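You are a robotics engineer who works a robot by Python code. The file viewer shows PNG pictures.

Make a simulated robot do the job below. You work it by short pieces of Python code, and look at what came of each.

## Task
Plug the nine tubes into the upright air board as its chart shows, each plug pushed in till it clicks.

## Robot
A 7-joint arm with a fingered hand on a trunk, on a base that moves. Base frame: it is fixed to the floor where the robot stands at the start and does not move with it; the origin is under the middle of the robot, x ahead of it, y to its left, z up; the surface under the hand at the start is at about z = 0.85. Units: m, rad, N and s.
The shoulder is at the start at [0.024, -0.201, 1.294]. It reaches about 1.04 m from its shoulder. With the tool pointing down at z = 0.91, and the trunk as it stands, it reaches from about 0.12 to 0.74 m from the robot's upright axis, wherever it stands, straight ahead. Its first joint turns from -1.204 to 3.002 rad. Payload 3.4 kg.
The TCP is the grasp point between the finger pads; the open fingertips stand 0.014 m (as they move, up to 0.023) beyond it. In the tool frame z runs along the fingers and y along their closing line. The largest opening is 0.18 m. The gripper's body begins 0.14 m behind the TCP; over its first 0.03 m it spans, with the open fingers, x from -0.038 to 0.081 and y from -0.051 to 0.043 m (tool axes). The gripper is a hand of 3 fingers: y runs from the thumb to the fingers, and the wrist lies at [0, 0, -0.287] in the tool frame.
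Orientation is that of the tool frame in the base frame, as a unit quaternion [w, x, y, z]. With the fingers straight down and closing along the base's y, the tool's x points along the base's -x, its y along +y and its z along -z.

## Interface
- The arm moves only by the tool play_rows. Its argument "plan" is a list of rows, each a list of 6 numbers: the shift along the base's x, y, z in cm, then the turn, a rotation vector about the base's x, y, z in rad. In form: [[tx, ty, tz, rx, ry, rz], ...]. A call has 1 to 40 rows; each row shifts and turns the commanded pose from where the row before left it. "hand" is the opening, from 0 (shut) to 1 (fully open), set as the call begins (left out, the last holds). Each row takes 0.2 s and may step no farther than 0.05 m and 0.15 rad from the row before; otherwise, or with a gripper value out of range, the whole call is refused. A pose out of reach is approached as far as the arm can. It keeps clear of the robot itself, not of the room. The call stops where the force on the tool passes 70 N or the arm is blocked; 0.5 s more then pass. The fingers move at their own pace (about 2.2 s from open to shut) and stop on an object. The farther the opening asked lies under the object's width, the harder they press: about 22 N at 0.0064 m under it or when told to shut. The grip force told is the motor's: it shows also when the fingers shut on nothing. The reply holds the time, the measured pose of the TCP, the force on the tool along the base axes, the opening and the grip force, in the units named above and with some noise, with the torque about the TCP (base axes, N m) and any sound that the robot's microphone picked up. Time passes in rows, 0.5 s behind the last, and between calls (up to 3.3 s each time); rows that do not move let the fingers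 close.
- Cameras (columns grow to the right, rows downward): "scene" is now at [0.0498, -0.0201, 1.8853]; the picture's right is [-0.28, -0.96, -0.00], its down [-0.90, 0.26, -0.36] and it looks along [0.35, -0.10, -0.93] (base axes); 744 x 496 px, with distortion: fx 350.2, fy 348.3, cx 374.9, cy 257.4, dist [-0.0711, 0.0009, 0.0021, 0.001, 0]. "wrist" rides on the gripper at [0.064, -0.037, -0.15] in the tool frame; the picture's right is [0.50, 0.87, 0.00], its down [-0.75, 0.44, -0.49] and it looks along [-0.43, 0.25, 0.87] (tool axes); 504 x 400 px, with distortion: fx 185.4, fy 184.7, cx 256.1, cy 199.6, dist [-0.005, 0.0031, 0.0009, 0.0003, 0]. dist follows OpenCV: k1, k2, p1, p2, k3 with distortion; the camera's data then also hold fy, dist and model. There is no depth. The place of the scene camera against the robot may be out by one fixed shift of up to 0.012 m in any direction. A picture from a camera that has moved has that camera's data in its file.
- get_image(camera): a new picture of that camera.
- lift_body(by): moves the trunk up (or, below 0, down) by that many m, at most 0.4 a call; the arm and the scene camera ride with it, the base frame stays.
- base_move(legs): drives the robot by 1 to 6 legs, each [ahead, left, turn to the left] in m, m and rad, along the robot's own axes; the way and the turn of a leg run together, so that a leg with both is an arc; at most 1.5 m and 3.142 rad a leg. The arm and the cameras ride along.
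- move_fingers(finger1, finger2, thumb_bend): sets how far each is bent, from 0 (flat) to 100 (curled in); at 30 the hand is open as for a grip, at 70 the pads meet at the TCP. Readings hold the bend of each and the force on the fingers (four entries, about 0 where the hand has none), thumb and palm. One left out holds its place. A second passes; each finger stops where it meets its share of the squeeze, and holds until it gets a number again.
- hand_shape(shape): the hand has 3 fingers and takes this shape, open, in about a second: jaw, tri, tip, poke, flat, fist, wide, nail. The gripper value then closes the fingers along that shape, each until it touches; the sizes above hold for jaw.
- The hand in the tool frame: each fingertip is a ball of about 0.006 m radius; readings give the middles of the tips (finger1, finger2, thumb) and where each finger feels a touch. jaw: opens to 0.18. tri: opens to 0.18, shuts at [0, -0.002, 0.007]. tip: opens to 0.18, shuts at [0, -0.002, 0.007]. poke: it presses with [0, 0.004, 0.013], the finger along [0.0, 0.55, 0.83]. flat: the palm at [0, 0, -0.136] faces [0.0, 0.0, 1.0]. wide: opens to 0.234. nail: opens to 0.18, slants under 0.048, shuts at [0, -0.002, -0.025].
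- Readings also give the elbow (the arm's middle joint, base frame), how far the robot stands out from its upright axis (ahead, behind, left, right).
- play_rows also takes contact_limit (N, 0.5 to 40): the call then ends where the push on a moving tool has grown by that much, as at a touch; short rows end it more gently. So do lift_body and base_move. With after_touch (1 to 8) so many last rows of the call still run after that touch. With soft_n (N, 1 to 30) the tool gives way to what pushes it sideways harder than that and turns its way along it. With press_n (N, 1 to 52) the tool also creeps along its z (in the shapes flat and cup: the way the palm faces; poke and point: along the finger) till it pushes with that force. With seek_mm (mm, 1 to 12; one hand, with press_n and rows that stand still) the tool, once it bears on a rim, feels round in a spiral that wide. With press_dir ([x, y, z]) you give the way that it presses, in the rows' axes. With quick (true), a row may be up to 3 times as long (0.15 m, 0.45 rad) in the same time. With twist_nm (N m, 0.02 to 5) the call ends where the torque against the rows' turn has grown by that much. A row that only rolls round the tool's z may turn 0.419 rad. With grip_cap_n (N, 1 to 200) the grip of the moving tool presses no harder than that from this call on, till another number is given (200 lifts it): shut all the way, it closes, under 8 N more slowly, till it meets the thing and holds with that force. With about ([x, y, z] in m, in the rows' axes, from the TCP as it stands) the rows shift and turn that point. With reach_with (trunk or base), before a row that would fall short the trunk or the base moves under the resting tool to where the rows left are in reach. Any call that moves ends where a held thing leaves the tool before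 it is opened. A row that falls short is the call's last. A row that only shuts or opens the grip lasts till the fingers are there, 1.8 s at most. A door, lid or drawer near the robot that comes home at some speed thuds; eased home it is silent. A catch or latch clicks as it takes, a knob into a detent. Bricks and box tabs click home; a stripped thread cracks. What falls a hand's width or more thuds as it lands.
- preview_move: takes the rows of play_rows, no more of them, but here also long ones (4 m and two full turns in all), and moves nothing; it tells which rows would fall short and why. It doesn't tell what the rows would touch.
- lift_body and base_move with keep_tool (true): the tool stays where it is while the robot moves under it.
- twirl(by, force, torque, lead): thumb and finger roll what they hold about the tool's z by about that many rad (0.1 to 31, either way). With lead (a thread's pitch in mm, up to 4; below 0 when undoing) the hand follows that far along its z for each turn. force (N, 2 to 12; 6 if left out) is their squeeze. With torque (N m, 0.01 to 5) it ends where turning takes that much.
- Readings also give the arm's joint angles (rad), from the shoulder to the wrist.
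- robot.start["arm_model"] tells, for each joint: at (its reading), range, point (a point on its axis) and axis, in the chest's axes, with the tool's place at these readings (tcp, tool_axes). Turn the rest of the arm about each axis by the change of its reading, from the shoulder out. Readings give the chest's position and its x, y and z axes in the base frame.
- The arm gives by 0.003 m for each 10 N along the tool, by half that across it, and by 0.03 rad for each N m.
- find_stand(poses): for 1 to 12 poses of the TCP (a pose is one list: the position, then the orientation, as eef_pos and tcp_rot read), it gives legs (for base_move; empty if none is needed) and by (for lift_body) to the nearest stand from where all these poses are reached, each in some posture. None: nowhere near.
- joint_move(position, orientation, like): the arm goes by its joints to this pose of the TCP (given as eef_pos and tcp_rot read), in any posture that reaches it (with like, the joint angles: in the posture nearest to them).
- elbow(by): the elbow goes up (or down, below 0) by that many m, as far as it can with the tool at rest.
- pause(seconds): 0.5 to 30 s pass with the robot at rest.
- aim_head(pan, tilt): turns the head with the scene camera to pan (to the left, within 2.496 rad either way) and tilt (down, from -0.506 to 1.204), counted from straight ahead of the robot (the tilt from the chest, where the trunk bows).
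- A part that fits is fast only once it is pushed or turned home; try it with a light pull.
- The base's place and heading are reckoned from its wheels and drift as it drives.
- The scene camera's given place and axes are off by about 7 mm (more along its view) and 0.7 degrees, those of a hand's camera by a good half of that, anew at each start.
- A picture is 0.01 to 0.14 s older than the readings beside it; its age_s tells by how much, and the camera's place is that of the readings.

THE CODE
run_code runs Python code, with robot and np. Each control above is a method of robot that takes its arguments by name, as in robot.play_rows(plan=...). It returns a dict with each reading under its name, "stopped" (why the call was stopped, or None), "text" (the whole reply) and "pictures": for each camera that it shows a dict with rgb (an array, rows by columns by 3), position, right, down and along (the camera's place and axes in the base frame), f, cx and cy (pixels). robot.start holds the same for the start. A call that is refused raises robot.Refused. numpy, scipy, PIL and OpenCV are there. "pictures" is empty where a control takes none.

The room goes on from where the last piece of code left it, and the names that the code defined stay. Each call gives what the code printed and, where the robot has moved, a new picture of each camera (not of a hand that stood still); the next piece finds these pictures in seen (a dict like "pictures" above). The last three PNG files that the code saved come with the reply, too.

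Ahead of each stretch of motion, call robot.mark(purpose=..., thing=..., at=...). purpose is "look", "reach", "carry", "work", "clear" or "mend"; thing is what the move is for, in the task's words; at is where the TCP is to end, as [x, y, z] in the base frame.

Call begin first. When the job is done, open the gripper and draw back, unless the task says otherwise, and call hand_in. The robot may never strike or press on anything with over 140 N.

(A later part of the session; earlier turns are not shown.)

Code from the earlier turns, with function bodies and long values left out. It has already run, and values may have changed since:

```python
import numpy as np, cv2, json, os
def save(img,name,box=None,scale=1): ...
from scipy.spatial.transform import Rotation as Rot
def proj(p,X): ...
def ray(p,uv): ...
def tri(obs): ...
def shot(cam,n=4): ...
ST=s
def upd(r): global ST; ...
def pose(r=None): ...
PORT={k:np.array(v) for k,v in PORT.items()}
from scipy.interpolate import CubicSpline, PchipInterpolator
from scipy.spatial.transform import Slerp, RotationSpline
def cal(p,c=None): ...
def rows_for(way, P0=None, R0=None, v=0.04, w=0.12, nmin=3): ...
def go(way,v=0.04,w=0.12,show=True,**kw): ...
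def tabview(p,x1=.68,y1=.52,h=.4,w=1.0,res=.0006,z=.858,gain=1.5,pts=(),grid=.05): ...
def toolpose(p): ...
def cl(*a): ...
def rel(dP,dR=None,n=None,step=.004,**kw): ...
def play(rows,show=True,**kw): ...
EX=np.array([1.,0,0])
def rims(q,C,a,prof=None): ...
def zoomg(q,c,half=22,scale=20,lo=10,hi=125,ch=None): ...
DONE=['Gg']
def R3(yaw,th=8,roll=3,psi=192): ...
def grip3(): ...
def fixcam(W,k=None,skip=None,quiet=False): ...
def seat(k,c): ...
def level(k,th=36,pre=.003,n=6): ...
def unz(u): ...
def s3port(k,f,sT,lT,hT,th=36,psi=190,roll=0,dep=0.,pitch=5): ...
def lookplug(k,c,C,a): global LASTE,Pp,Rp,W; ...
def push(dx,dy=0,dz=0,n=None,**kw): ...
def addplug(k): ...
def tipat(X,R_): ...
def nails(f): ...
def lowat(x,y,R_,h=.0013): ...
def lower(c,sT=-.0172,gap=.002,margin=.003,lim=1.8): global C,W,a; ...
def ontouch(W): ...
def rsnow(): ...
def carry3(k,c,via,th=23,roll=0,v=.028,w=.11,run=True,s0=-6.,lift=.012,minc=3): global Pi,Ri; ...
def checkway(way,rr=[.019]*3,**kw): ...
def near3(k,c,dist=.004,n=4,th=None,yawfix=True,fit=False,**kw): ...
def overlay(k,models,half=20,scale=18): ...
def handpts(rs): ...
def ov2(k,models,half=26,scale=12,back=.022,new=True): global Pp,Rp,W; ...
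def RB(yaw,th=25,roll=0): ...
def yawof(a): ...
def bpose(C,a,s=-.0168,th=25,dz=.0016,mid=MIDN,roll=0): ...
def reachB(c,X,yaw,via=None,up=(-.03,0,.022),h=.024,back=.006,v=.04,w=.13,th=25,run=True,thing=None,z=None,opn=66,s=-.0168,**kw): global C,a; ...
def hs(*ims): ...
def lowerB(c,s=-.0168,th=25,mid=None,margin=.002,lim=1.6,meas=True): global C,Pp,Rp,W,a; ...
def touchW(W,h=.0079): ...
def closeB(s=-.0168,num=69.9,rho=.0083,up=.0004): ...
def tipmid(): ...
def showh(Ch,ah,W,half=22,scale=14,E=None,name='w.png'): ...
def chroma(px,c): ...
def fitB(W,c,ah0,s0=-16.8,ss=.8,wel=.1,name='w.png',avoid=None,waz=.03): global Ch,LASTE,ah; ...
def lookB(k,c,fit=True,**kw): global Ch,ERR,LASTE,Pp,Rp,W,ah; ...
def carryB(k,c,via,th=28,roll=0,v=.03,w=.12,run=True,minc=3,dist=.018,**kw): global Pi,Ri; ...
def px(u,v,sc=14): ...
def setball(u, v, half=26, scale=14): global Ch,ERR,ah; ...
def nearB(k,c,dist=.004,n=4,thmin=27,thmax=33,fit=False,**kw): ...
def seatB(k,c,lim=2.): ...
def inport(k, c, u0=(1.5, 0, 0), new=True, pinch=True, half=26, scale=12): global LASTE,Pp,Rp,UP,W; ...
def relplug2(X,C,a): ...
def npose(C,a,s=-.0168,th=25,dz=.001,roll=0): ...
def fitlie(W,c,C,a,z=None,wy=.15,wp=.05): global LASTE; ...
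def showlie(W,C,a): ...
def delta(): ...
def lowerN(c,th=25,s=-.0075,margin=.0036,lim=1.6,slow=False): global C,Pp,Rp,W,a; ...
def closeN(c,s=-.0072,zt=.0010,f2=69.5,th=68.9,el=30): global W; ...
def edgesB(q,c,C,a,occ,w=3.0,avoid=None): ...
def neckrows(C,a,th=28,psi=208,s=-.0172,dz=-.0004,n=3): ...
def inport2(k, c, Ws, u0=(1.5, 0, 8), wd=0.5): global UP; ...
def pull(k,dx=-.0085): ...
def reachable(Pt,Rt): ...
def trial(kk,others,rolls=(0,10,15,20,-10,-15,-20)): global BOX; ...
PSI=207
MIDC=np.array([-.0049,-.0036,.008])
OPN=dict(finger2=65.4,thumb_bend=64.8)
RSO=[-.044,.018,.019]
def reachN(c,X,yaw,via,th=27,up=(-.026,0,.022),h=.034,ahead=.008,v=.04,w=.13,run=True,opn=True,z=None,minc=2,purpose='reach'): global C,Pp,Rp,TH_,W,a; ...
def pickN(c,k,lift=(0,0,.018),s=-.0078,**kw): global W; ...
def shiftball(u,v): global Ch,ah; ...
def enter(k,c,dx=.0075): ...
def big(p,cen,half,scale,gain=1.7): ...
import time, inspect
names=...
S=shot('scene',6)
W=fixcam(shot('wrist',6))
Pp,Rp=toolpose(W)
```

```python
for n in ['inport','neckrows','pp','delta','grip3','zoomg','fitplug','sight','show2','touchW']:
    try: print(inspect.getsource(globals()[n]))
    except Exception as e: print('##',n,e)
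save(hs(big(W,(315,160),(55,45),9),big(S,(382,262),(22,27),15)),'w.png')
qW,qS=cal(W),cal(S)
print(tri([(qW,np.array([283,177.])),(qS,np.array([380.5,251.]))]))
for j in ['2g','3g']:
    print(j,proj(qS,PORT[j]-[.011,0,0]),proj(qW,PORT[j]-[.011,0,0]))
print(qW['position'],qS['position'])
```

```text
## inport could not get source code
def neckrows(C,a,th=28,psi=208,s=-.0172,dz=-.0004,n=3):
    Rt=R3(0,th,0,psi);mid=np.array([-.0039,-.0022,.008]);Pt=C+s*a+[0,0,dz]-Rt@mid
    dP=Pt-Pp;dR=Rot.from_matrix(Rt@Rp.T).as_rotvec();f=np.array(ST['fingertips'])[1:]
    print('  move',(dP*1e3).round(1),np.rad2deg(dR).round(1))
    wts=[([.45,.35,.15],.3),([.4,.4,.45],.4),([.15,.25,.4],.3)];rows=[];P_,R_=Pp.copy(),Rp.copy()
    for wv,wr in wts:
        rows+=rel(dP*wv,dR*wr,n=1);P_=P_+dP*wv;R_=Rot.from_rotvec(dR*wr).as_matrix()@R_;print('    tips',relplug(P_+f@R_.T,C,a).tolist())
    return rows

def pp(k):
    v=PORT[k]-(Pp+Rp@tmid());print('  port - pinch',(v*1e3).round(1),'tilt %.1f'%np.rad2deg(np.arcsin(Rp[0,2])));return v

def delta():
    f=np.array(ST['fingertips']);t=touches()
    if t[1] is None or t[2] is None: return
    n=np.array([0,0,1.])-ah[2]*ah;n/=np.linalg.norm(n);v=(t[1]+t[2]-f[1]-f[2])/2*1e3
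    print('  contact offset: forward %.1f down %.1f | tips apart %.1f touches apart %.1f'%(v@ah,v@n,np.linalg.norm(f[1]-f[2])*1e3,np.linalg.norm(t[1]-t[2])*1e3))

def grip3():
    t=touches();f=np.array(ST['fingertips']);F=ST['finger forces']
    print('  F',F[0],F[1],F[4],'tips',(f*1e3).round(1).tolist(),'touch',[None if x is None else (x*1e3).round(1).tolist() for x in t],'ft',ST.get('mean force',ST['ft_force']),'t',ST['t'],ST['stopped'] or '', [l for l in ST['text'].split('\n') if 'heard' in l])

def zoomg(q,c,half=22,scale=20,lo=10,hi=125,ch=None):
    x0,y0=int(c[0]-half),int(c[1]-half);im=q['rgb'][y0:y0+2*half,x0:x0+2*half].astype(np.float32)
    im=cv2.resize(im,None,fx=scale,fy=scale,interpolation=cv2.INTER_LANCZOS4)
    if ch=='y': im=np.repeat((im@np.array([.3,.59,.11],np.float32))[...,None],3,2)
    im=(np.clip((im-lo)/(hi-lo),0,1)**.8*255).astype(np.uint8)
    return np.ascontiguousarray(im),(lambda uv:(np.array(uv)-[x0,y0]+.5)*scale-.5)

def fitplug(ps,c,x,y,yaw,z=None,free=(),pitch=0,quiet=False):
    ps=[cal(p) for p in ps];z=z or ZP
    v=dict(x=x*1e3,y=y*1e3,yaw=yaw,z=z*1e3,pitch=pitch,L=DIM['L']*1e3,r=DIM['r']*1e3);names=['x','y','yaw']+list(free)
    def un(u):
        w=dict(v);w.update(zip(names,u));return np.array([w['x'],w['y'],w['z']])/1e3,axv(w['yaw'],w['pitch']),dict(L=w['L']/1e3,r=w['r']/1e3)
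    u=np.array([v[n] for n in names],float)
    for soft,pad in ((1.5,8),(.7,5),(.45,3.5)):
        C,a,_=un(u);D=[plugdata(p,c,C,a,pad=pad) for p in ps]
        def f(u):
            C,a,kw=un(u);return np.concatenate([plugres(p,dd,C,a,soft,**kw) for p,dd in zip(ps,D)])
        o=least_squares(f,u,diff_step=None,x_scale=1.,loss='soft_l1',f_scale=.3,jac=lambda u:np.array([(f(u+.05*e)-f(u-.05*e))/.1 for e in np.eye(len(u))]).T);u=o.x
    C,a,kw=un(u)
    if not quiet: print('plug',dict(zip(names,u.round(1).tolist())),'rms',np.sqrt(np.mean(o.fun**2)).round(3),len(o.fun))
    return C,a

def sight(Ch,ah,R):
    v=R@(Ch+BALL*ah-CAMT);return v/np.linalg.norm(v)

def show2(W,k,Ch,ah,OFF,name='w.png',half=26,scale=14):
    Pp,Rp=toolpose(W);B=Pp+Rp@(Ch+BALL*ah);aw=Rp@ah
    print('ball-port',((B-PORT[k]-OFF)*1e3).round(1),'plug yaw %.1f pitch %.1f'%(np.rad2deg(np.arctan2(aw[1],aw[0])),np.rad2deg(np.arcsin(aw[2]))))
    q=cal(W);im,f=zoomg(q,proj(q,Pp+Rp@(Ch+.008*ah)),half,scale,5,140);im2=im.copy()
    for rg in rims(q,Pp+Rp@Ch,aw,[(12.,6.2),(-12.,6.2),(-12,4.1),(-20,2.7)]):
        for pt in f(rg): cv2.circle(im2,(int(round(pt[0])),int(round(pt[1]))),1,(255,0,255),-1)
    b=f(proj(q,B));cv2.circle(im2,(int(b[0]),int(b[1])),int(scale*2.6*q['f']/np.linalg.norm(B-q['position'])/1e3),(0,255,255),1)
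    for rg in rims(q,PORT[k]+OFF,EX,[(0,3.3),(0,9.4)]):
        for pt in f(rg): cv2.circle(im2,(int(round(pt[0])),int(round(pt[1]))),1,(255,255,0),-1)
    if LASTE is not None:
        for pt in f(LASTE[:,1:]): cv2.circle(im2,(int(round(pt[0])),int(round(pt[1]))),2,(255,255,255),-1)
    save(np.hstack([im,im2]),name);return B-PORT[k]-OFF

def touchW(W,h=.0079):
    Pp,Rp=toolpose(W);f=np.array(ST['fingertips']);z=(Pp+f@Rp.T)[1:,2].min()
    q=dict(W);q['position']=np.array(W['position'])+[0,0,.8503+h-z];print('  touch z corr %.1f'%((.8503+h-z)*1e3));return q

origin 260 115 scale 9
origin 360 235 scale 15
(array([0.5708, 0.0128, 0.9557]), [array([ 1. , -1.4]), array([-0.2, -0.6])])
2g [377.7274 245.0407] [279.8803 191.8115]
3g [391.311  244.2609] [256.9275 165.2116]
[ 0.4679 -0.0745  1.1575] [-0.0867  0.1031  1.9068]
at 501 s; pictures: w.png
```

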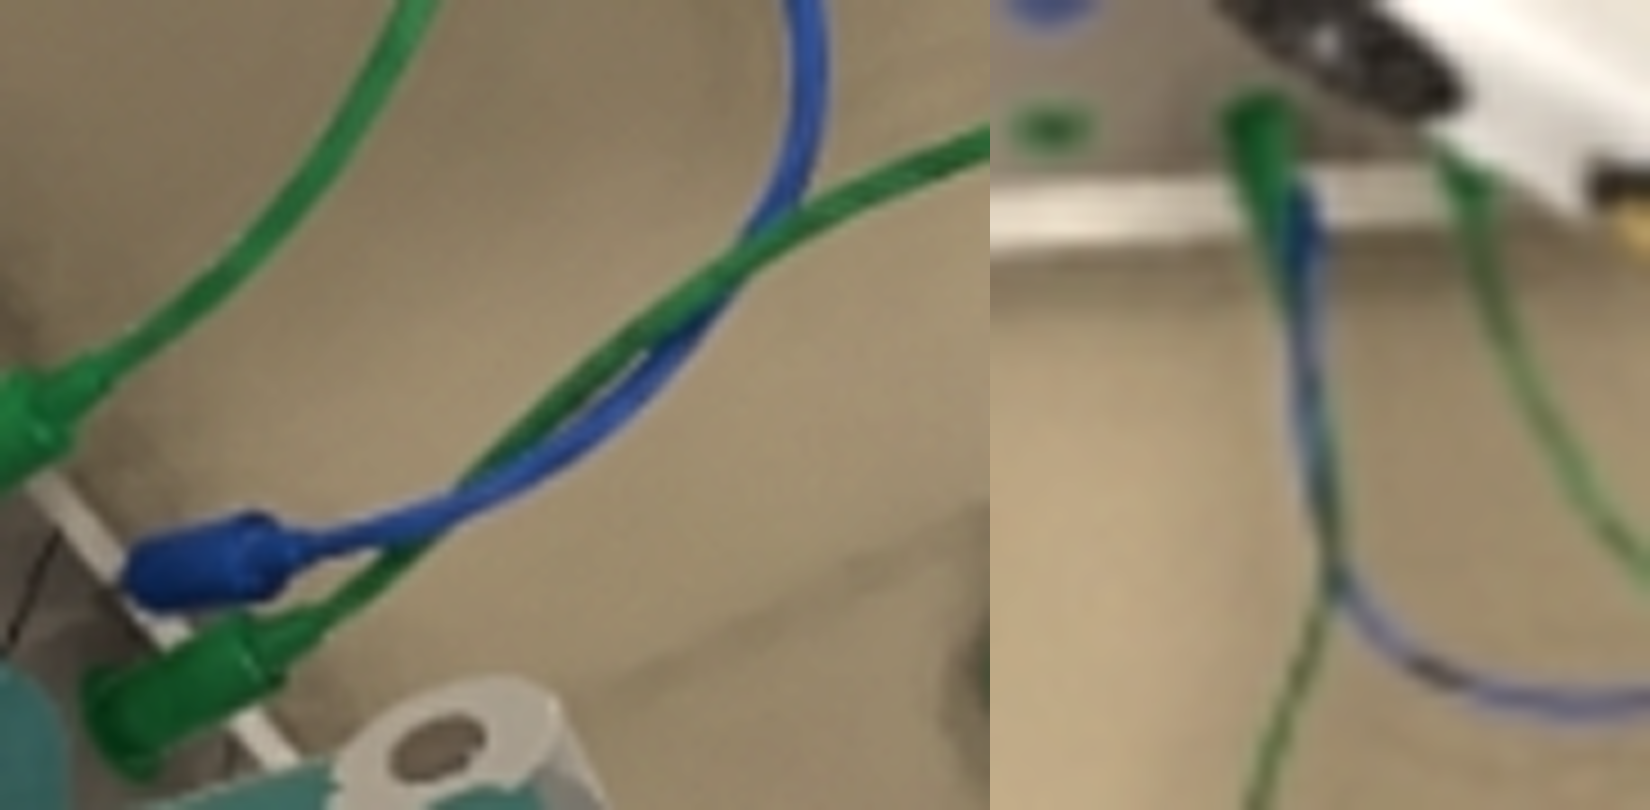

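```python
from scipy import ndimage as ndi
def cmap(rgb,c):
    r,g,b=[rgb[...,i].astype(float) for i in range(3)];s=r+g+b+30
    return {'b':(b-(r+g)/2)/s,'g':(g-(r+b)/2)/s,'r':(r-(g+b)/2)/s}[c]
def snap(p,pts,c,w=3.,step=2.):
    pts=np.array(pts,float);L=np.r_[0,np.cumsum(np.linalg.norm(np.diff(pts,axis=0),axis=1))];sp=PchipInterpolator(L,pts);t=np.arange(0,L[-1],step);U=sp(t);T=sp.derivative()(t);N=T[:,::-1]*[1,-1]/np.linalg.norm(T,axis=1)[:,None]
    m=cmap(p['rgb'],c);o=np.linspace(-w,w,25);out=[]
    for u,n in zip(U,N):
        v=ndi.map_coordinates(m,(u+o[:,None]*n).T[::-1],order=1);v=np.maximum(v-(v.min()+v.max())/2,0);out.append((v*o).sum()/(v.sum()+1e-9))
    return U+ndi.median_filter(np.array(out),5,mode='nearest')[:,None]*N
def curve3(qa,Ua,qb,Ub,every=4):
    out=[]
    for u in Ua[::every]:
        dv=ray(qa,u);t=np.linspace(.12,.55,900);X=qa['position']+t[:,None]*dv;X=X[X[:,2]>.845];V=proj(qb,X)
        Ubf=PchipInterpolator(np.arange(len(Ub)),Ub)(np.linspace(0,len(Ub)-1,len(Ub)*6))
        D=np.linalg.norm(V[:,None]-Ubf[None],axis=2).min(1);i=np.nanargmin(D);g=X[D<D[i]+.5];out.append(np.r_[u,X[i]*1e3,D[i],np.ptp(g[:,2])*1e3])
    return np.array(out)
bw=snap(W,[(293,176),(310,171),(325,162),(338,150),(348,135),(349.5,118),(343,96),(330,77),(318,65),(302,52),(290,35),(290,15),(298,2)],'b')
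bs=snap(S,[(380.5,253),(381,262),(382.5,271),(386,277.5),(393,281),(403,281.5),(413,281),(419,283),(421.5,288)],'b',w=2,step=1)
print(curve3(qW,bw,qS,bs).round(1))
gw=snap(W,[(296,184),(312,169),(330,153),(350,138),(375,128),(405,118),(430,112),(458,107)],'g')
gs=snap(S,[(378.5,251),(381,261),(383,271),(380,283),(375,297),(369,308),(364,315),(358,318)],'g',w=2,step=1)
print(curve3(qW,gw,qS,gs).round(1))
gw1=snap(W,[(270,156),(287,143),(302,125),(314,98),(321,70),(329,40),(340,12)],'g')
gs1=snap(S,[(392,250),(396,262),(403,272),(410,280),(417,291),(424,303),(431,311)],'g',w=2,step=1)
print(curve3(qW,gw1,qS,gs1).round(1))
print([ (j['range'],round(j['at'],2)) for j in robot.start['arm_model']['joints']] if 'joints' in robot.start['arm_model'] else robot.start['arm_model'], ST['joint angles'])
save(tabview(qS,x1=.66,y1=.55,h=.38,w=1.05,res=.0006,gain=1.6),'t.png')
```

```text
[[ 292.9  175.5  557.5   15.1  963.2    0.6   10.4]
 [ 300.8  173.9  545.5   15.1  969.9    0.     5.7]
 [ 308.4  171.7  535.8   15.7  972.6    0.     6.1]
 [ 315.5  168.1  527.6   16.5  971.3    0.1    6.2]
 [ 322.5  164.   519.7   17.1  969.2    0.     5.8]
 [ 328.8  159.1  512.4   17.   965.7    0.     5.5]
 [ 334.3  153.2  505.8   16.5  960.3    0.     5.1]
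 [ 339.8  147.4  499.2   15.9  955.2    0.1    6.1]
 [ 343.9  140.1  493.2   13.8  948.2    0.1    5.3]
 [ 347.5  133.9  487.7   11.1  944.9    0.     4.9]
 [ 349.2  126.1  483.3    6.9  938.3    0.1    5.8]
 [ 349.2  118.   480.1    1.5  931.6    0.1    5.4]
 [ 347.8  110.3  478.1   -4.9  926.     0.     5.5]
 [ 345.   102.7  477.3  -11.7  919.     0.1    6. ]
 [ 341.3   95.6  477.4  -18.7  911.9    0.     6.1]
 [ 337.5   89.   477.7  -26.2  906.9    0.     6.1]
 [ 332.7   82.5  478.9  -34.1  901.7    0.     6.6]
 [ 327.6   76.4  480.6  -42.1  896.3    0.     6.6]
 [ 322.2   70.7  482.6  -50.3  892.6    0.1    8.6]
 [ 316.1   65.6  485.4  -58.6  888.3    0.     8.1]
 [ 310.    60.4  488.4  -67.   883.8    0.     8.1]
 [ 304.1   54.9  491.1  -75.8  879.2    0.     7.6]
 [ 299.1   48.4  492.5  -84.7  874.7    0.1    8.6]
 [ 294.2   41.3  493.4  -94.   871.4    0.     8.6]
 [ 291.    35.3  493.4 -101.1  868.6    0.     8.1]
 [ 288.3   27.5  492.2 -109.2  864.     0.     9.9]
 [ 288.6   19.2  488.1 -115.2  860.1    0.    13.2]
 [ 290.8   11.8  483.2 -119.6  853.2    0.    17.5]
 [ 294.9    4.6  476.6 -121.7  848.9    0.2   21.7]]
[[295.1 183.1 557.2  21.2 972.4   0.    5.1]
 [301.7 178.4 547.7  20.5 970.6   0.    5.6]
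 [308.5 173.9 539.4  21.1 967.    0.1   5.7]
 [312.7 166.8 530.8  15.8 966.5   0.    6.6]
 [319.  161.7 521.2  12.5 969.7   0.    5. ]
 [325.  156.4 513.9  11.8 966.3   0.    6. ]
 [331.2 151.4 507.1  12.5 961.4   0.1   7.3]
 [337.8 146.6 500.2  13.4 956.3   0.1   6.9]
 [344.4 142.1 493.1  13.9 953.4   0.    7.4]
 [351.1 138.1 486.4  15.3 949.7   0.    9.2]
 [358.2 134.7 479.8  18.  944.6   0.    9.2]
 [365.7 131.8 472.9  20.3 942.2   0.   10.9]
 [373.3 129.1 466.2  23.5 938.3   0.   14.4]
 [381.  126.7 459.4  27.8 932.6   0.   12.6]
 [388.5 124.1 452.7  30.7 929.5   0.   10.8]
 [395.8 120.6 445.8  33.5 924.5   0.   10.4]
 [403.2 117.4 438.8  36.9 918.9   0.   12.9]
 [410.8 114.8 431.7  41.1 913.3   0.   21.9]
 [418.7 113.1 424.3  47.3 905.7   0.   27.2]
 [426.6 111.9 418.   51.1 904.4   0.   42.6]
 [434.7 111.5 412.6  54.2 906.    0.   41.8]
 [442.8 111.4 408.6  54.9 912.7   0.   39.3]
 [450.7 110.2 399.7  64.7 899.7   0.   79.9]]
[[270.1 156.2 560.7 -23.  971.4   0.6  13.7]
 [276.8 151.6 550.1 -23.7 973.3   0.1   8.5]
 [283.1 146.6 540.9 -24.6 974.    0.    7.3]
 [288.7 141.  532.9 -26.  973.2   0.1   7.9]
 [293.9 134.9 525.5 -27.8 971.8   0.1   8. ]
 [298.5 128.3 518.6 -30.2 970.3   0.    6.8]
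 [302.4 121.7 512.9 -32.6 967.3   0.1   7.7]
 [305.9 114.6 507.4 -35.4 964.    0.    6.9]
 [309.3 107.3 502.  -38.6 961.4   0.    7.4]
 [312.4 100.  497.  -41.7 957.6   0.1   7.5]
 [315.1  92.5 492.3 -45.2 954.9   0.1   7.5]
 [317.1  84.8 488.  -49.1 952.    0.    6.6]
 [318.8  76.9 484.1 -53.2 948.8   0.    7.1]
 [320.7  69.1 480.  -57.  945.7   0.    7.1]
 [322.4  61.3 476.2 -60.9 941.9   0.1   7.6]
 [324.1  53.5 472.4 -64.8 938.2   0.1   8.1]
 [326.   45.6 468.6 -68.5 935.2   0.    7.7]
 [328.5  38.1 464.4 -71.6 929.4   0.   12.4]
 [331.8  30.7 459.8 -74.1 924.2   0.    9.1]
 [335.1  23.4 455.5 -76.6 922.5   0.    9.1]
 [338.1  15.9 451.3 -79.4 919.5   0.    9.1]]
{'at': [2.093, -0.00192, -1.25105, 1.21876, 1.9792, -2.00957, -0.17471], 'range': [[-1.15192, 2.96706], [-0.40143, 2.56563], [-2.56563, 2.56563], [0.03491, 2.51327], [-2.86234, 2.86234], [-2.00713, 2.00713], [-3.00197, 3.00197]], 'point': [[0.016, -0.1242, 0.0007], [0.016, -0.1991, 0.0008], [0.1159, -0.1988, 0.0587], [0.3438, -0.1676, 0.2025], [0.3885, -0.0766, 0.263], [0.4898, 0.1274, 0.3673], [0.4909, 0.1272, 0.3123]], 'axis': [[0.0, -1.0, 0.0014], [0.5015, -0.0013, -0.8652], [0.8652, 0.0026, 0.5015], [-0.4755, -0.3132, 0.822], [0.1489, 0.8923, 0.4261], [0.9846, -0.1739, 0.0201], [0.0201, -0.002, -0.9998]], 'slides': [False, False, False, False, False, False, False], 'tcp': [0.4956, 0.1268, 0.0801], 'tool_axes': [[-0.9998, 0.0, -0.0201], [0.0, 1.0, -0.002], [0.0201, -0.002, -0.9998]]} [1.279, 0.555, -1.169, 1.656, 1.023, -1.642, -0.951]
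at 501 s; pictures: t.png
```

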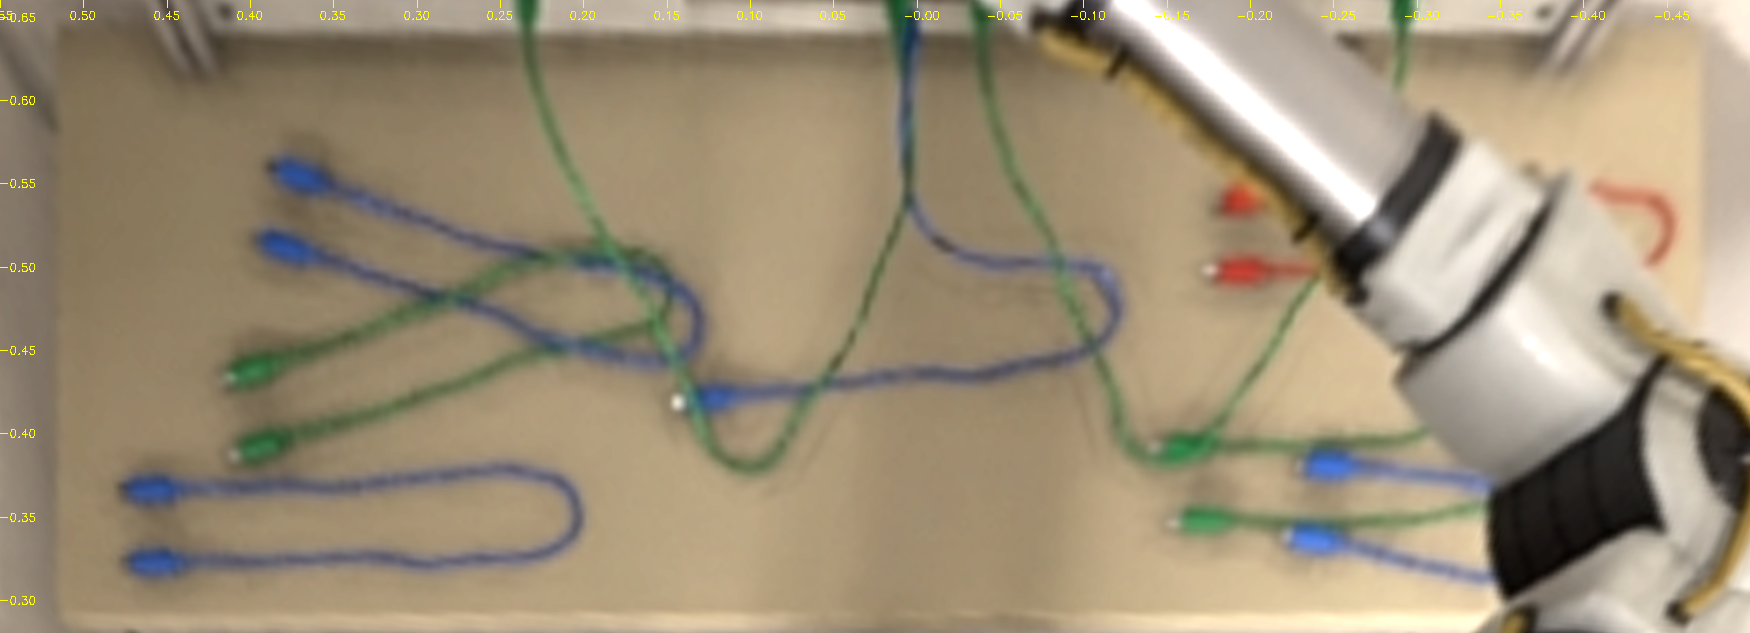

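```python
def dens(P,step=.004):
    P=np.array(P,float);L=np.r_[0,np.cumsum(np.linalg.norm(np.diff(P,axis=0),axis=1))];return PchipInterpolator(L,P)(np.arange(0,L[-1],step))
def lift3(q,uv,z):
    dv=ray(q,np.array(uv,float));return q['position']+dv*(z-q['position'][2])/dv[2]
TUB={}
TUB['G2r']=dens(np.array([[557,21,974],[540,20,970],[514,14,964],[493,14,953],[473,20,942],[453,30,929],[432,41,914],[400,62,893],[372,85,878],[365,100,875]])/1e3)
TUB['G1l']=dens(np.array([[557,-23,974],[533,-26,973],[513,-33,967],[492,-45,955],[472,-65,938],[451,-79,919],[410,-105,893],[375,-130,878]])/1e3)
g2l=[lift3(qS,u,z) for u,z in zip([(317.5,254),(320,266),(326,277),(334,287),(341,295),(347,305),(352,314),(358,318)],[.974,.968,.955,.938,.922,.902,.885,.875])]
TUB['G2l']=dens(g2l);print(np.round(g2l,3))
print(tri([(qW,np.array([463,108.])),(qS,np.array([358,318.]))]))
def tubecl(P,R,rs,keys=None):
    H=handpts(rs);X=P+H[:,:3]@R.T;out={}
    for k_,T in TUB.items():
        if keys and k_ not in keys: continue
        D=np.linalg.norm(X[:,None]-T[None],axis=2).min(1)-H[:,3]-.0025;out[k_]=(round(float(D.min()*1e3),1),int(D.argmin()))
    return out
print((handpts(RSO)*1e3).round(0).astype(int).tolist())
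for Q in ([.4775,-.008,.923],[.4775,-.018,.912],[.479,-.034,.902]):
  for yaw in (45,60,75,90):
    for th in (0,10,20):
        R=R3(yaw,th,0,PSI);P=np.array(Q)-R@MIDC
        print(Q,yaw,th,cl(P,R,RSO),tubecl(P,R,RSO,('G2r','G1l')))
```

```text
[[0.56  0.218 0.974]
 [0.517 0.21  0.968]
 [0.483 0.193 0.955]
 [0.454 0.17  0.938]
 [0.432 0.15  0.922]
 [0.406 0.133 0.902]
 [0.381 0.119 0.885]
 [0.37  0.101 0.875]]
(array([0.3784, 0.0987, 0.8515]), [array([-1.3,  3. ]), array([0.9, 0.6])])
[[-39, -22, -70, 9], [-35, -20, -65, 9], [-31, -18, -60, 9], [-28, -16, -55, 9], [-24, -14, -50, 9], [-21, -12, -45, 9], [-17, -10, -40, 9], [-17, -10, -40, 9], [-10, -6, -44, 10], [-2, -1, -49, 10], [6, 4, -53, 10], [14, 8, -57, 11], [22, 12, -62, 12], [29, 17, -66, 12], [29, 17, -66, 12], [30, 17, -78, 12], [31, 18, -91, 13], [31, 18, -103, 13], [32, 18, -115, 13], [32, 19, -128, 14], [33, 19, -140, 14], [-16, 9, 7, 6], [-18, 10, 2, 7], [-21, 12, -2, 7], [-23, 13, -7, 7], [-26, 15, -12, 8], [-29, 16, -16, 8], [-31, 18, -21, 8], [-31, 18, -21, 8], [-35, 20, -29, 9], [-39, 22, -37, 9], [-42, 24, -46, 10], [-46, 27, -54, 11], [-50, 29, -62, 11], [-54, 31, -70, 12], [-54, 31, -70, 12], [-50, 29, -82, 12], [-47, 27, -93, 13], [-43, 25, -105, 13], [-40, 23, -117, 13], [-36, 21, -128, 14], [-33, 19, -140, 14], [0, -19, 7, 6], [0, -22, 2, 7], [0, -25, -2, 7], [0, -28, -7, 7], [0, -31, -12, 8], [0, -34, -16, 8], [0, -37, -21, 8], [0, -37, -21, 8], [0, -41, -29, 9], [0, -46, -37, 9], [0, -50, -46, 10], [0, -54, -54, 11], [0, -58, -62, 11], [0, -62, -70, 12], [0, -62, -70, 12], [0, -58, -82, 12], [0, -54, -93, 13], [0, -50, -105, 13], [0, -46, -117, 13], [0, -42, -128, 14], [0, -38, -140, 14], [26, 15, -150, 24], [-26, 15, -150, 24], [0, -30, -150, 24], [26, 15, -170, 24], [-26, 15, -170, 24], [0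, -30, -170, 24], [26, 15, -190, 24], [-26, 15, -190, 24], [0, -30, -190, 24], [66, -38, -160, 20], [0, 0, -210, 40], [0, 0, -250, 45], [0, 0, -287, 70]]
[0.4775, -0.008, 0.923] 45 0 t3g -9.6 #52 {'G2r': (-4.4, 25), 'G1l': (-6.1, 51)}
[0.4775, -0.008, 0.923] 45 10 t3g -2.6 #52 {'G2r': (-0.5, 25), 'G1l': (-7.2, 51)}
[0.4775, -0.008, 0.923] 45 20 t3g 6.6 #52 {'G2r': (2.8, 24), 'G1l': (-7.0, 50)}
[0.4775, -0.008, 0.923] 60 0 t3g -9.5 #52 {'G2r': (1.9, 25), 'G1l': (1.1, 52)}
[0.4775, -0.008, 0.923] 60 10 t3g -8.2 #52 {'G2r': (5.6, 24), 'G1l': (-2.6, 51)}
[0.4775, -0.008, 0.923] 60 20 t3g -3.3 #52 {'G2r': (8.6, 24), 'G1l': (-6.1, 51)}
[0.4775, -0.008, 0.923] 75 0 t3g 2.5 #51 {'G2r': (7.0, 51), 'G1l': (12.1, 52)}
[0.4775, -0.008, 0.923] 75 10 t3g -6.5 #52 {'G2r': (11.9, 24), 'G1l': (5.1, 52)}
[0.4775, -0.008, 0.923] 75 20 t3g -8.1 #52 {'G2r': (14.6, 23), 'G1l': (-0.8, 52)}
[0.4775, -0.008, 0.923] 90 0 t2g -5.6 #52 {'G2r': (-3.4, 51), 'G1l': (24.0, 51)}
[0.4775, -0.008, 0.923] 90 10 t2g 3.9 #52 {'G2r': (4.8, 51), 'G1l': (15.4, 52)}
[0.4775, -0.008, 0.923] 90 20 t3g -4.8 #52 {'G2r': (11.7, 50), 'G1l': (6.8, 52)}
[0.4775, -0.018, 0.912] 45 0 t3g -4.9 #52 {'G2r': (-1.5, 27), 'G1l': (-5.3, 52)}
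[0.4775, -0.018, 0.912] 45 10 t3g 3.8 #52 {'G2r': (3.9, 27), 'G1l': (-3.9, 51)}
[0.4775, -0.018, 0.912] 45 20 t3g 12.9 #51 {'G2r': (9.4, 27), 'G1l': (-3.1, 51)}
[0.4775, -0.018, 0.912] 60 0 t3g -10.7 #53 {'G2r': (6.1, 27), 'G1l': (-10.6, 53)}
[0.4775, -0.018, 0.912] 60 10 t3g -7.6 #52 {'G2r': (11.6, 27), 'G1l': (-9.2, 52)}
[0.4775, -0.018, 0.912] 60 20 t3g 2.1 #52 {'G2r': (16.8, 26), 'G1l': (-4.7, 51)}
[0.4775, -0.018, 0.912] 75 0 t3g -7.3 #52 {'G2r': (10.0, 5), 'G1l': (1.5, 53)}
[0.4775, -0.018, 0.912] 75 10 t3g -10.7 #53 {'G2r': (19.0, 5), 'G1l': (-6.5, 53)}
[0.4775, -0.018, 0.912] 75 20 t3g -8.8 #53 {'G2r': (24.2, 25), 'G1l': (-10.8, 52)}
[0.4775, -0.018, 0.912] 90 0 t2g -0.2 #54 {'G2r': (3.5, 52), 'G1l': (14.4, 10)}
[0.4775, -0.018, 0.912] 90 10 t3g -5.3 #53 {'G2r': (13.1, 52), 'G1l': (4.2, 53)}
[0.4775, -0.018, 0.912] 90 20 t3g -10.7 #53 {'G2r': (22.3, 51), 'G1l': (-5.3, 53)}
[0.479, -0.034, 0.902] 45 0 t3g 6.6 #0 {'G2r': (5.1, 30), 'G1l': (5.8, 8)}
[0.479, -0.034, 0.902] 45 10 t3g 15.3 #0 {'G2r': (13.5, 30), 'G1l': (5.2, 8)}
[0.479, -0.034, 0.902] 45 20 t3g 26.2 #0 {'G2r': (21.1, 29), 'G1l': (5.0, 6)}
[0.479, -0.034, 0.902] 60 0 t3g -1.7 #55 {'G2r': (13.9, 1), 'G1l': (1.6, 54)}
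[0.479, -0.034, 0.902] 60 10 t3g 8.0 #52 {'G2r': (22.8, 30), 'G1l': (4.1, 8)}
[0.479, -0.034, 0.902] 60 20 t3g 16.8 #52 {'G2r': (29.9, 29), 'G1l': (2.7, 8)}
[0.479, -0.034, 0.902] 75 0 t3g -11.3 #54 {'G2r': (14.3, 2), 'G1l': (-11.9, 54)}
[0.479, -0.034, 0.902] 75 10 t3g -3.7 #54 {'G2r': (26.8, 2), 'G1l': (-1.6, 53)}
[0.479, -0.034, 0.902] 75 20 t3g 6.3 #52 {'G2r': (38.5, 3), 'G1l': (-0.8, 9)}
[0.479, -0.034, 0.902] 90 0 t3g -10.3 #53 {'G2r': (16.2, 2), 'G1l': (-0.9, 54)}
[0.479, -0.034, 0.902] 90 10 t3g -11.3 #54 {'G2r': (27.4, 3), 'G1l': (-11.8, 54)}
[0.479, -0.034, 0.902] 90 20 t3g -4.8 #53 {'G2r': (38.4, 3), 'G1l': (-4.1, 9)}
at 501 s; pictures: none, as the robot has not moved
```

```python
W0=W;bw0=bw.copy()
Q=np.array([.4775,-.012,.919]);Rt=R3(82,5,0,PSI);Pq=Q-Rt@MIDC
P,R=pose();sl=Slerp([0,1],Rot.from_matrix([R,Rt]))
way=[(P+[-.035,0,.006],sl(.05).as_matrix()),(np.array([.48,-.012,1.01]),sl(.6).as_matrix()),(Pq+[0,0,.06],sl(.99).as_matrix()),(Pq+[0,0,.028],Rt)]
ok=checkway(way,RSO,v=.04,w=.13)
def waytubes(way,rs=RSO,**kw):
    rows=np.array(rows_for(way,**kw));P,R=pose();best={}
    for i,r_ in enumerate(rows):
        P=P+r_[:3]/100;R=Rot.from_rotvec(r_[3:]).as_matrix()@R
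        for k_,v in tubecl(P,R,rs).items():
            if k_ not in best or v[0]<best[k_][0]: best[k_]=(v[0],v[1],i)
    print('  tubes',{k_:v for k_,v in best.items() if v[0]<25})
waytubes(way,v=.04,w=.13);print(cl(Pq,Rt,RSO),tubecl(Pq,Rt,RSO))
if ok>2:
    robot.mark(purpose='mend',thing='blue tube caught on the green tube',at=Pq.round(3).tolist())
    upd(robot.move_fingers(**OPN));go(way,v=.04,w=.13,show=False);grip3()
    W=fixcam(shot('wrist',6));Pp,Rp=toolpose(W);q=cal(W)
    im=np.clip(W['rgb']*1.6,0,255).astype(np.uint8);im=cv2.resize(im,None,fx=3,fy=3,interpolation=cv2.INTER_CUBIC)
    B3=curve3(qW,bw,qS,bs)[:,2:5]/1e3
    for u in proj(q,B3): cv2.circle(im,(int(u[0]*3+1),int(u[1]*3+1)),2,(255,255,0),-1)
    save(im,'w.png')
```

```text
way: 16 rows, least clearance t3g 3.8 #50 at row 15 | every row is in reach
  tubes {'G2r': (14.4, 46, 15), 'G1l': (14.3, 47, 15)}
t3g -0.4 #52 {'G2r': (9.4, 51), 'G1l': (9.3, 52), 'G2l': (133.5, 30)}
  F 0.0 0.1 0.0 tips [[-38.6, -21.9, -70.0], [-14.8, 8.9, 7.5], [0.0, -20.6, 7.0]] touch [None, None, None] ft [-1.0, -0.7, -0.2] t 505.9  []
fixcam ['Ir', '1g', '3b'] [-0.5   3.07  0.13  0.49 -0.06  0.25] res px 0.15
at 506 s; pictures: scene, wrist, w.png
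```

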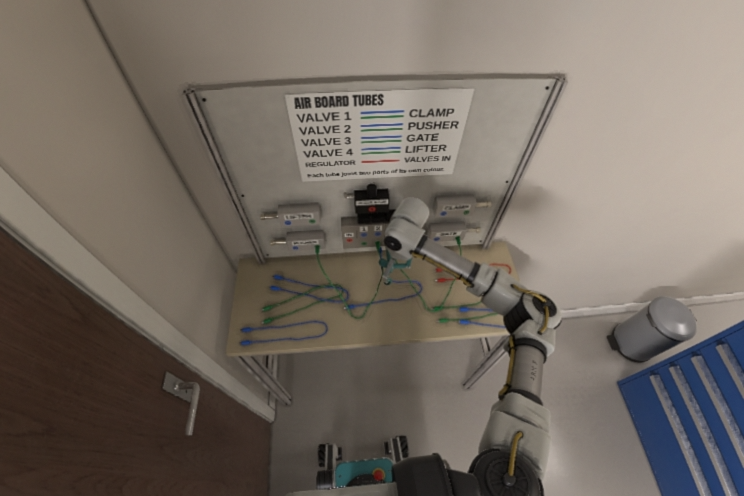

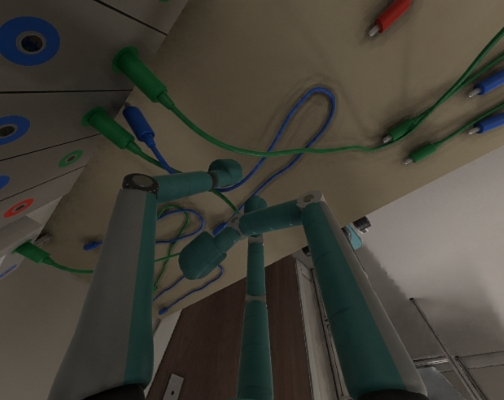

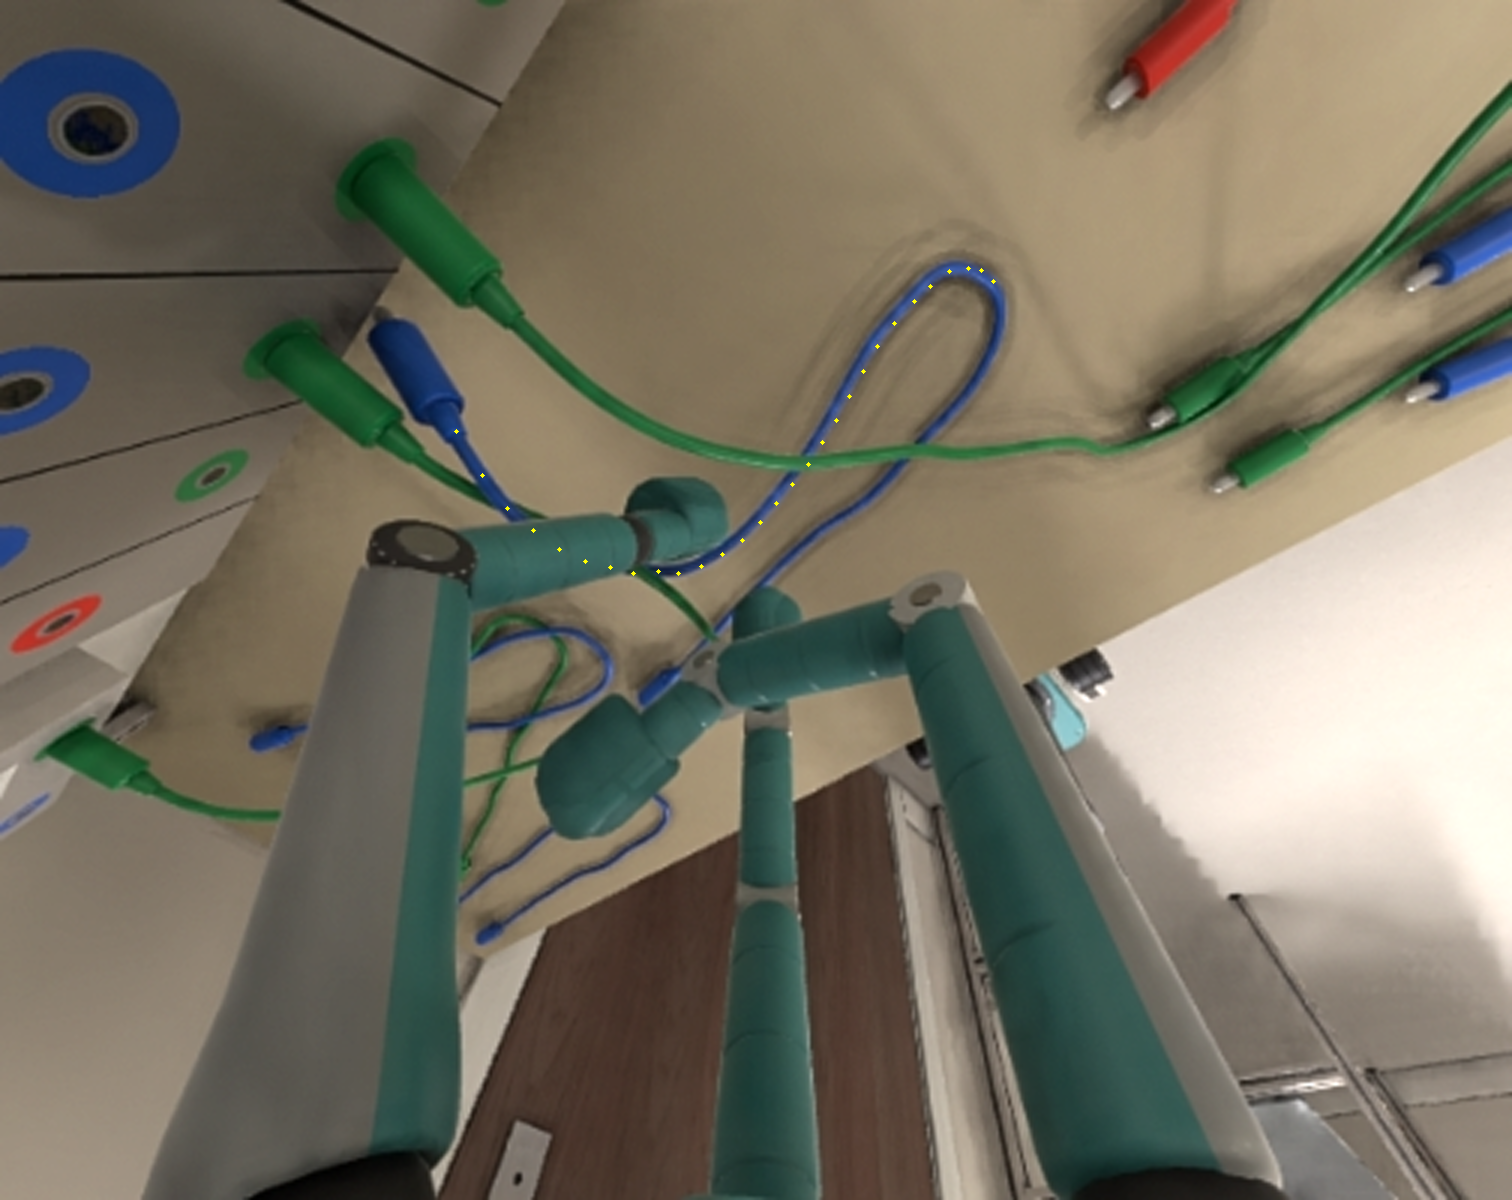

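```python
bn=snap(W,np.array([(660,572),(700,564),(740,535),(775,497),(805,452),(830,405),(860,355),(900,305),(945,270)])/3,'b')
B3=curve3(qW,bw[int(len(bw)*.3):int(len(bw)*.8)],q,bn,every=3);print(B3.round(1))
```

```text
[[345.9 137.1 490.7  14.  943.3   0.2   3.5]
 [348.1 132.1 487.   11.9 939.    0.    2.7]
 [349.2 126.1 483.7   8.8 933.4   0.    2.7]
 [349.4 120.  481.2   5.  927.3   0.1   3.6]
 [348.7 114.1 479.3   0.8 921.3   0.1   3.2]
 [347.3 108.3 478.1  -4.2 916.2   0.1   3.7]
 [345.  102.7 477.6  -9.7 911.2   0.1   4.2]
 [342.3  97.3 477.6 -15.  904.9   0.1   5.1]
 [339.5  92.3 477.8 -20.5 900.3   0.1   4.7]
 [336.3  87.3 478.4 -26.4 896.2   0.    3.8]
 [332.7  82.5 479.3 -32.4 890.8   0.1   5.2]
 [328.9  77.9 480.7 -38.6 885.6   0.    5.2]
 [324.9  73.6 482.2 -44.8 881.6   0.1   5.7]
 [320.7  69.3 484.1 -51.2 876.3   0.1   6.2]
 [316.1  65.6 486.4 -57.7 874.    0.    5.2]
 [311.5  61.8 488.7 -64.3 871.    0.1   5.7]
 [307.   57.7 490.9 -71.2 868.1   0.1   5.7]
 [302.8  53.3 492.5 -78.1 865.9   0.1   5.2]
 [299.1  48.4 493.4 -85.1 864.2   0.    4.8]]
at 506 s; pictures: none, as the robot has not moved
```

```python
Wr=shot('wrist',6);qr=cal(Wr)
for qq in (q,qr):
    print([ (j,proj(qq,PORT[j]).round(1).tolist()) for j in ('3b','2b','1g','Ir','3g','2g')],proj(qq,PORT['3g']-[.0313,0,0]).round(1),proj(qq,PORT['2g']-[.0313,0,0]).round(1))
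print(curve3(qW,bw[int(len(bw)*.3):int(len(bw)*.8)],qr,bn,every=6).round(1))
print(curve3(q,bn,qS,bs,every=5).round(1))
print(curve3(qr,bn,qS,bs,every=5).round(1))
im=np.clip(Wr['rgb'][:230,:260]*1.6,0,255).astype(np.uint8);im=cv2.resize(im,None,fx=6,fy=6,interpolation=cv2.INTER_CUBIC)
for qq,col in ((q,(255,255,0)),(qr,(255,0,255))):
    for j in ('3b','2b','1g','Ir','3g','2g'):
        for rg in rims(qq,PORT[j],EX,[(0,9.4)]+([(-23.3,6.2),(-31.5,2.7)] if j in DONE else [])):
            for u in rg:
                if np.isfinite(u).all(): cv2.circle(im,(int(u[0]*6+2.5),int(u[1]*6+2.5)),1,col,-1)
save(im,'w.png')
```

```text
[('3b', [31.7, 42.8]), ('2b', [5.1, 131.2]), ('1g', [70.4, 158.3]), ('Ir', [19.2, 207.3]), ('3g', [126.4, 59.9]), ('2g', [94.5, 116.1])] [171.7 106.2] [136.4 151.6]
[('3b', [28.8, 54.2]), ('2b', [2.5, 139.2]), ('1g', [68.0, 163.5]), ('Ir', [16.8, 212.6]), ('3g', [123.0, 67.2]), ('2g', [91.8, 122.0])] [168.3 112.1] [133.6 156.6]
[[345.9 137.1 491.6  17.4 934.9   1.4   7.5]
 [349.2 126.1 484.1  10.9 927.6   0.1   3.1]
 [348.7 114.1 479.5   1.7 918.5   0.1   4.1]
 [345.  102.7 477.7  -9.4 910.2   0.1   3.7]
 [339.5  92.3 477.8 -20.7 901.2   0.1   4.7]
 [332.7  82.5 479.2 -33.  894.6   0.    4.7]
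 [324.9  73.6 482.  -45.3 886.3   0.1   5.7]
 [316.1  65.6 486.  -58.1 880.2   0.1   6.2]
 [307.   57.7 490.4 -71.3 874.8   0.    5.2]
 [299.1  48.4 493.2 -85.  866.6   0.    4.8]]
[[ 220.   189.8  492.8   13.3  947.3    0.     3.2]
 [ 229.8  188.3  486.     9.   939.6    0.1    3.7]
 [ 238.   184.   482.2    3.1  931.5    0.     3.8]
 [ 246.1  177.8  479.9   -4.8  923.6    0.1    3.9]
 [ 253.1  170.8  479.   -12.7  915.     0.1    3.9]
 [ 259.5  163.2  479.2  -21.2  907.     0.     4. ]
 [ 265.7  155.3  480.3  -30.6  901.1    0.     4.1]
 [ 271.   146.8  482.3  -39.6  894.2    0.     5.1]
 [ 276.2  138.2  484.7  -48.9  888.3    0.     5.1]
 [ 281.   129.5  487.9  -58.1  883.7    0.     4.7]
 [ 285.9  120.8  490.9  -67.2  879.1    0.     5.2]
 [ 291.3  112.4  493.4  -76.5  875.     0.     5.7]
 [ 297.7  104.7  494.4  -86.2  870.7    0.     5.2]
 [ 304.4   97.4  495.2  -95.7  868.2    0.     5.7]
 [ 312.    90.8  494.6 -105.6  863.9    0.     6.1]]
[[ 220.   189.8  492.6   11.8  942.     0.     4. ]
 [ 229.8  188.3  485.7    6.9  934.7    0.     3.3]
 [ 238.   184.   482.1    0.4  927.3    0.1    3.8]
 [ 246.1  177.8  479.7   -7.8  919.5    0.1    3.9]
 [ 253.1  170.8  478.9  -16.2  911.7    0.1    4. ]
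 [ 259.5  163.2  479.3  -25.2  904.6    0.1    4.5]
 [ 265.7  155.3  480.4  -34.8  898.8    0.     4.5]
 [ 271.   146.8  482.5  -44.   892.4    0.1    5.1]
 [ 276.2  138.2  485.1  -53.6  887.9    0.     5.1]
 [ 281.   129.5  488.2  -62.8  883.4    0.1    5.6]
 [ 285.9  120.8  491.2  -72.   878.9    0.     5.7]
 [ 291.3  112.4  493.6  -81.4  874.5    0.1    6.2]
 [ 297.7  104.7  494.6  -91.1  869.7    0.1    5.7]
 [ 304.4   97.4  495.2 -100.7  866.3    0.1    6.1]
 [ 312.    90.8  494.1 -111.2  859.3    0.1    8. ]]
at 506 s; pictures: w.png
```

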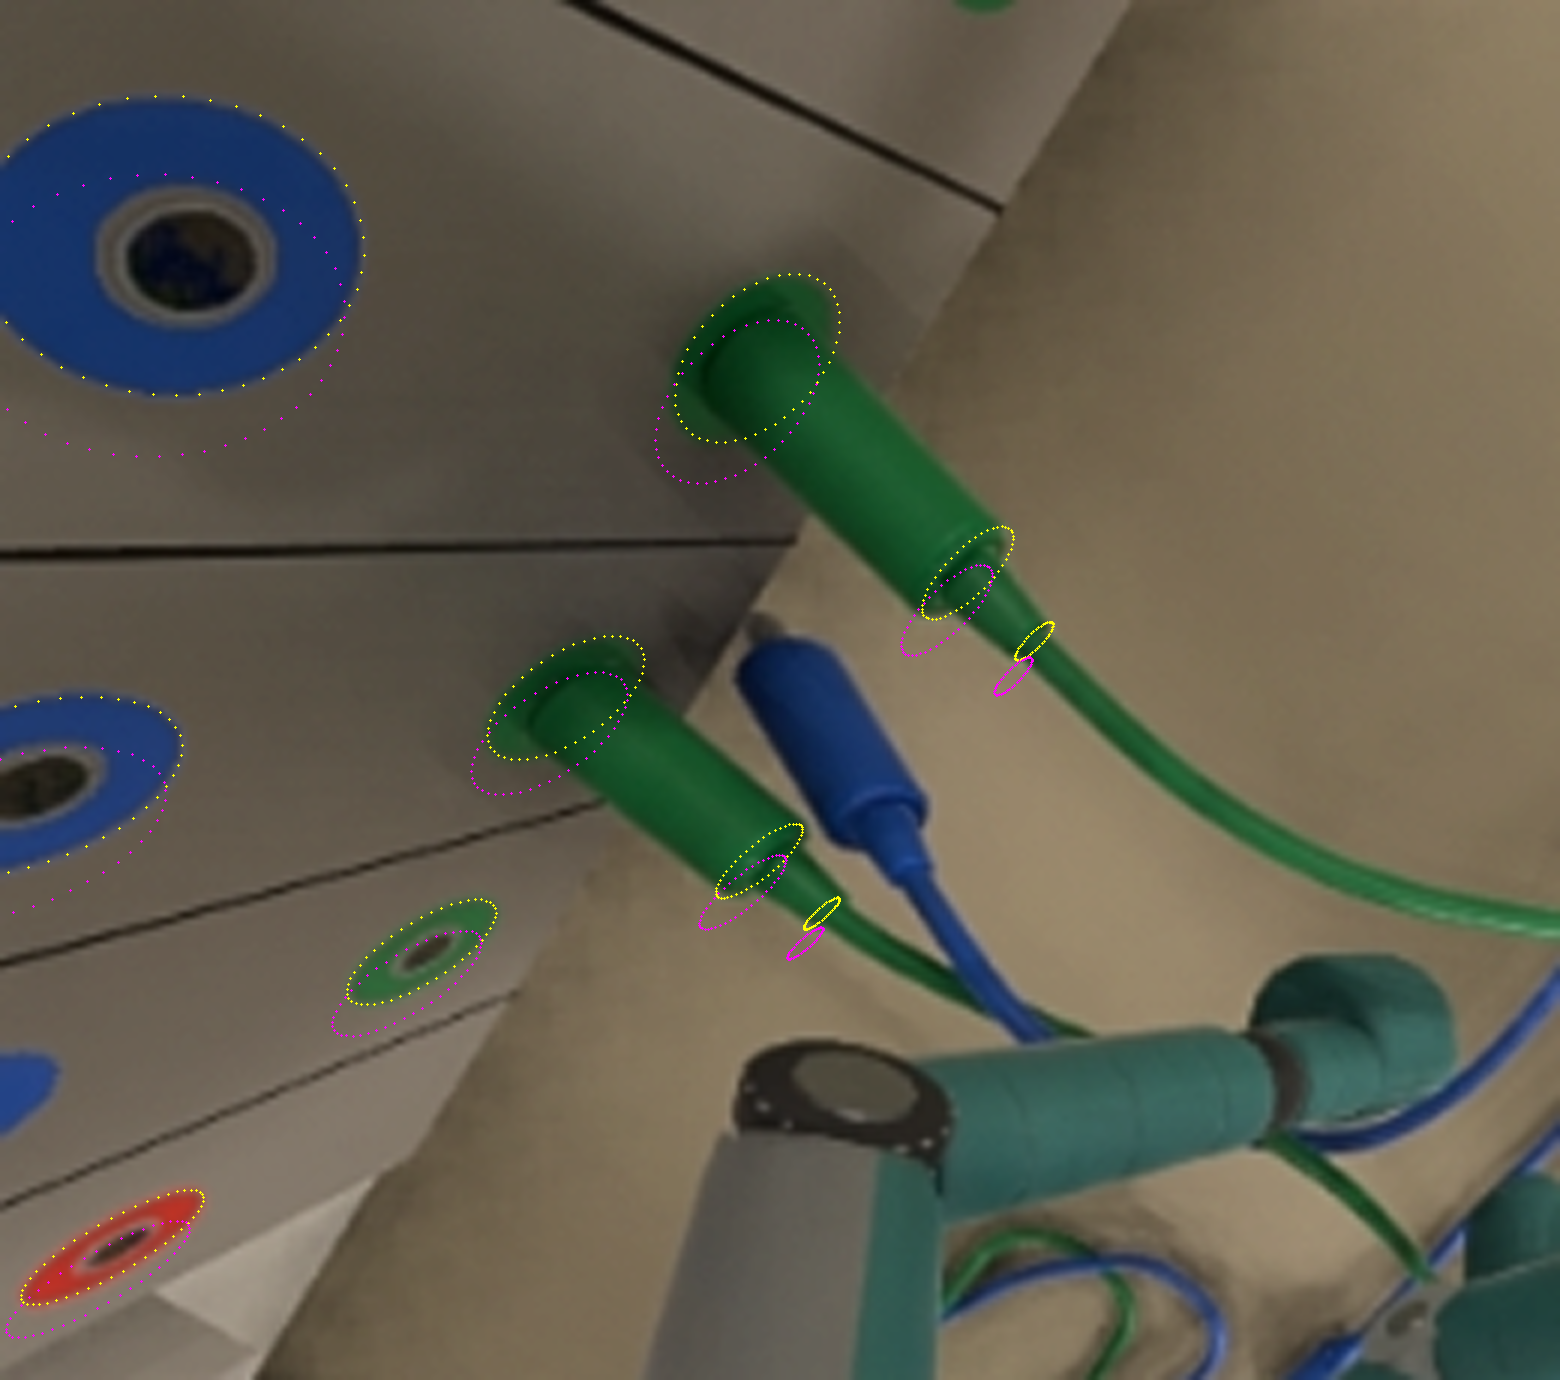

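```python
W1=W;q1=q
Q=np.array([.478,-.008,.9125]);Rt=R3(82,5,0,PSI);Pq=Q-Rt@MIDC
print(((Pq-Pp)*1e3).round(1),tubecl(Pq,Rt,RSO))
dP=Pq-Pp
play(rel(dP*[.6,.6,.3],n=1)+rel(dP*[.4,.4,.4],n=1)+rel(dP*[0,0,.3],n=2),show=False);grip3()
W=fixcam(shot('wrist',6));Pp,Rp=toolpose(W);q=cal(W);print(Pp+Rp@MIDC)
im,f=zoomg(q,proj(q,Q),60,8,5,140)
for X in B3[:,2:5]/1e3:
    u=f(proj(q,X));cv2.circle(im,(int(u[0]),int(u[1])),3,(255,255,0),-1)
u=f(proj(q,Pp+Rp@MIDC));cv2.circle(im,(int(u[0]),int(u[1])),5,(255,0,255),1)
save(im,'w.png')
```

```text
[  1.2   1.8 -33.6] {'G2r': (4.8, 52), 'G1l': (12.2, 53), 'G2l': (127.4, 30)}
  F 0.1 0.0 0.0 tips [[-38.6, -21.9, -70.0], [-14.8, 8.9, 7.5], [0.0, -20.6, 7.0]] touch [None, None, None] ft [0.9, 0.0, -0.2] t 507.1  []
fixcam ['1g'] [-1.74  1.77  1.36  0.17  0.03  0.16] res px 0.01
[ 0.4772 -0.0078  0.9149]
at 507 s; pictures: scene, wrist, w.png
```

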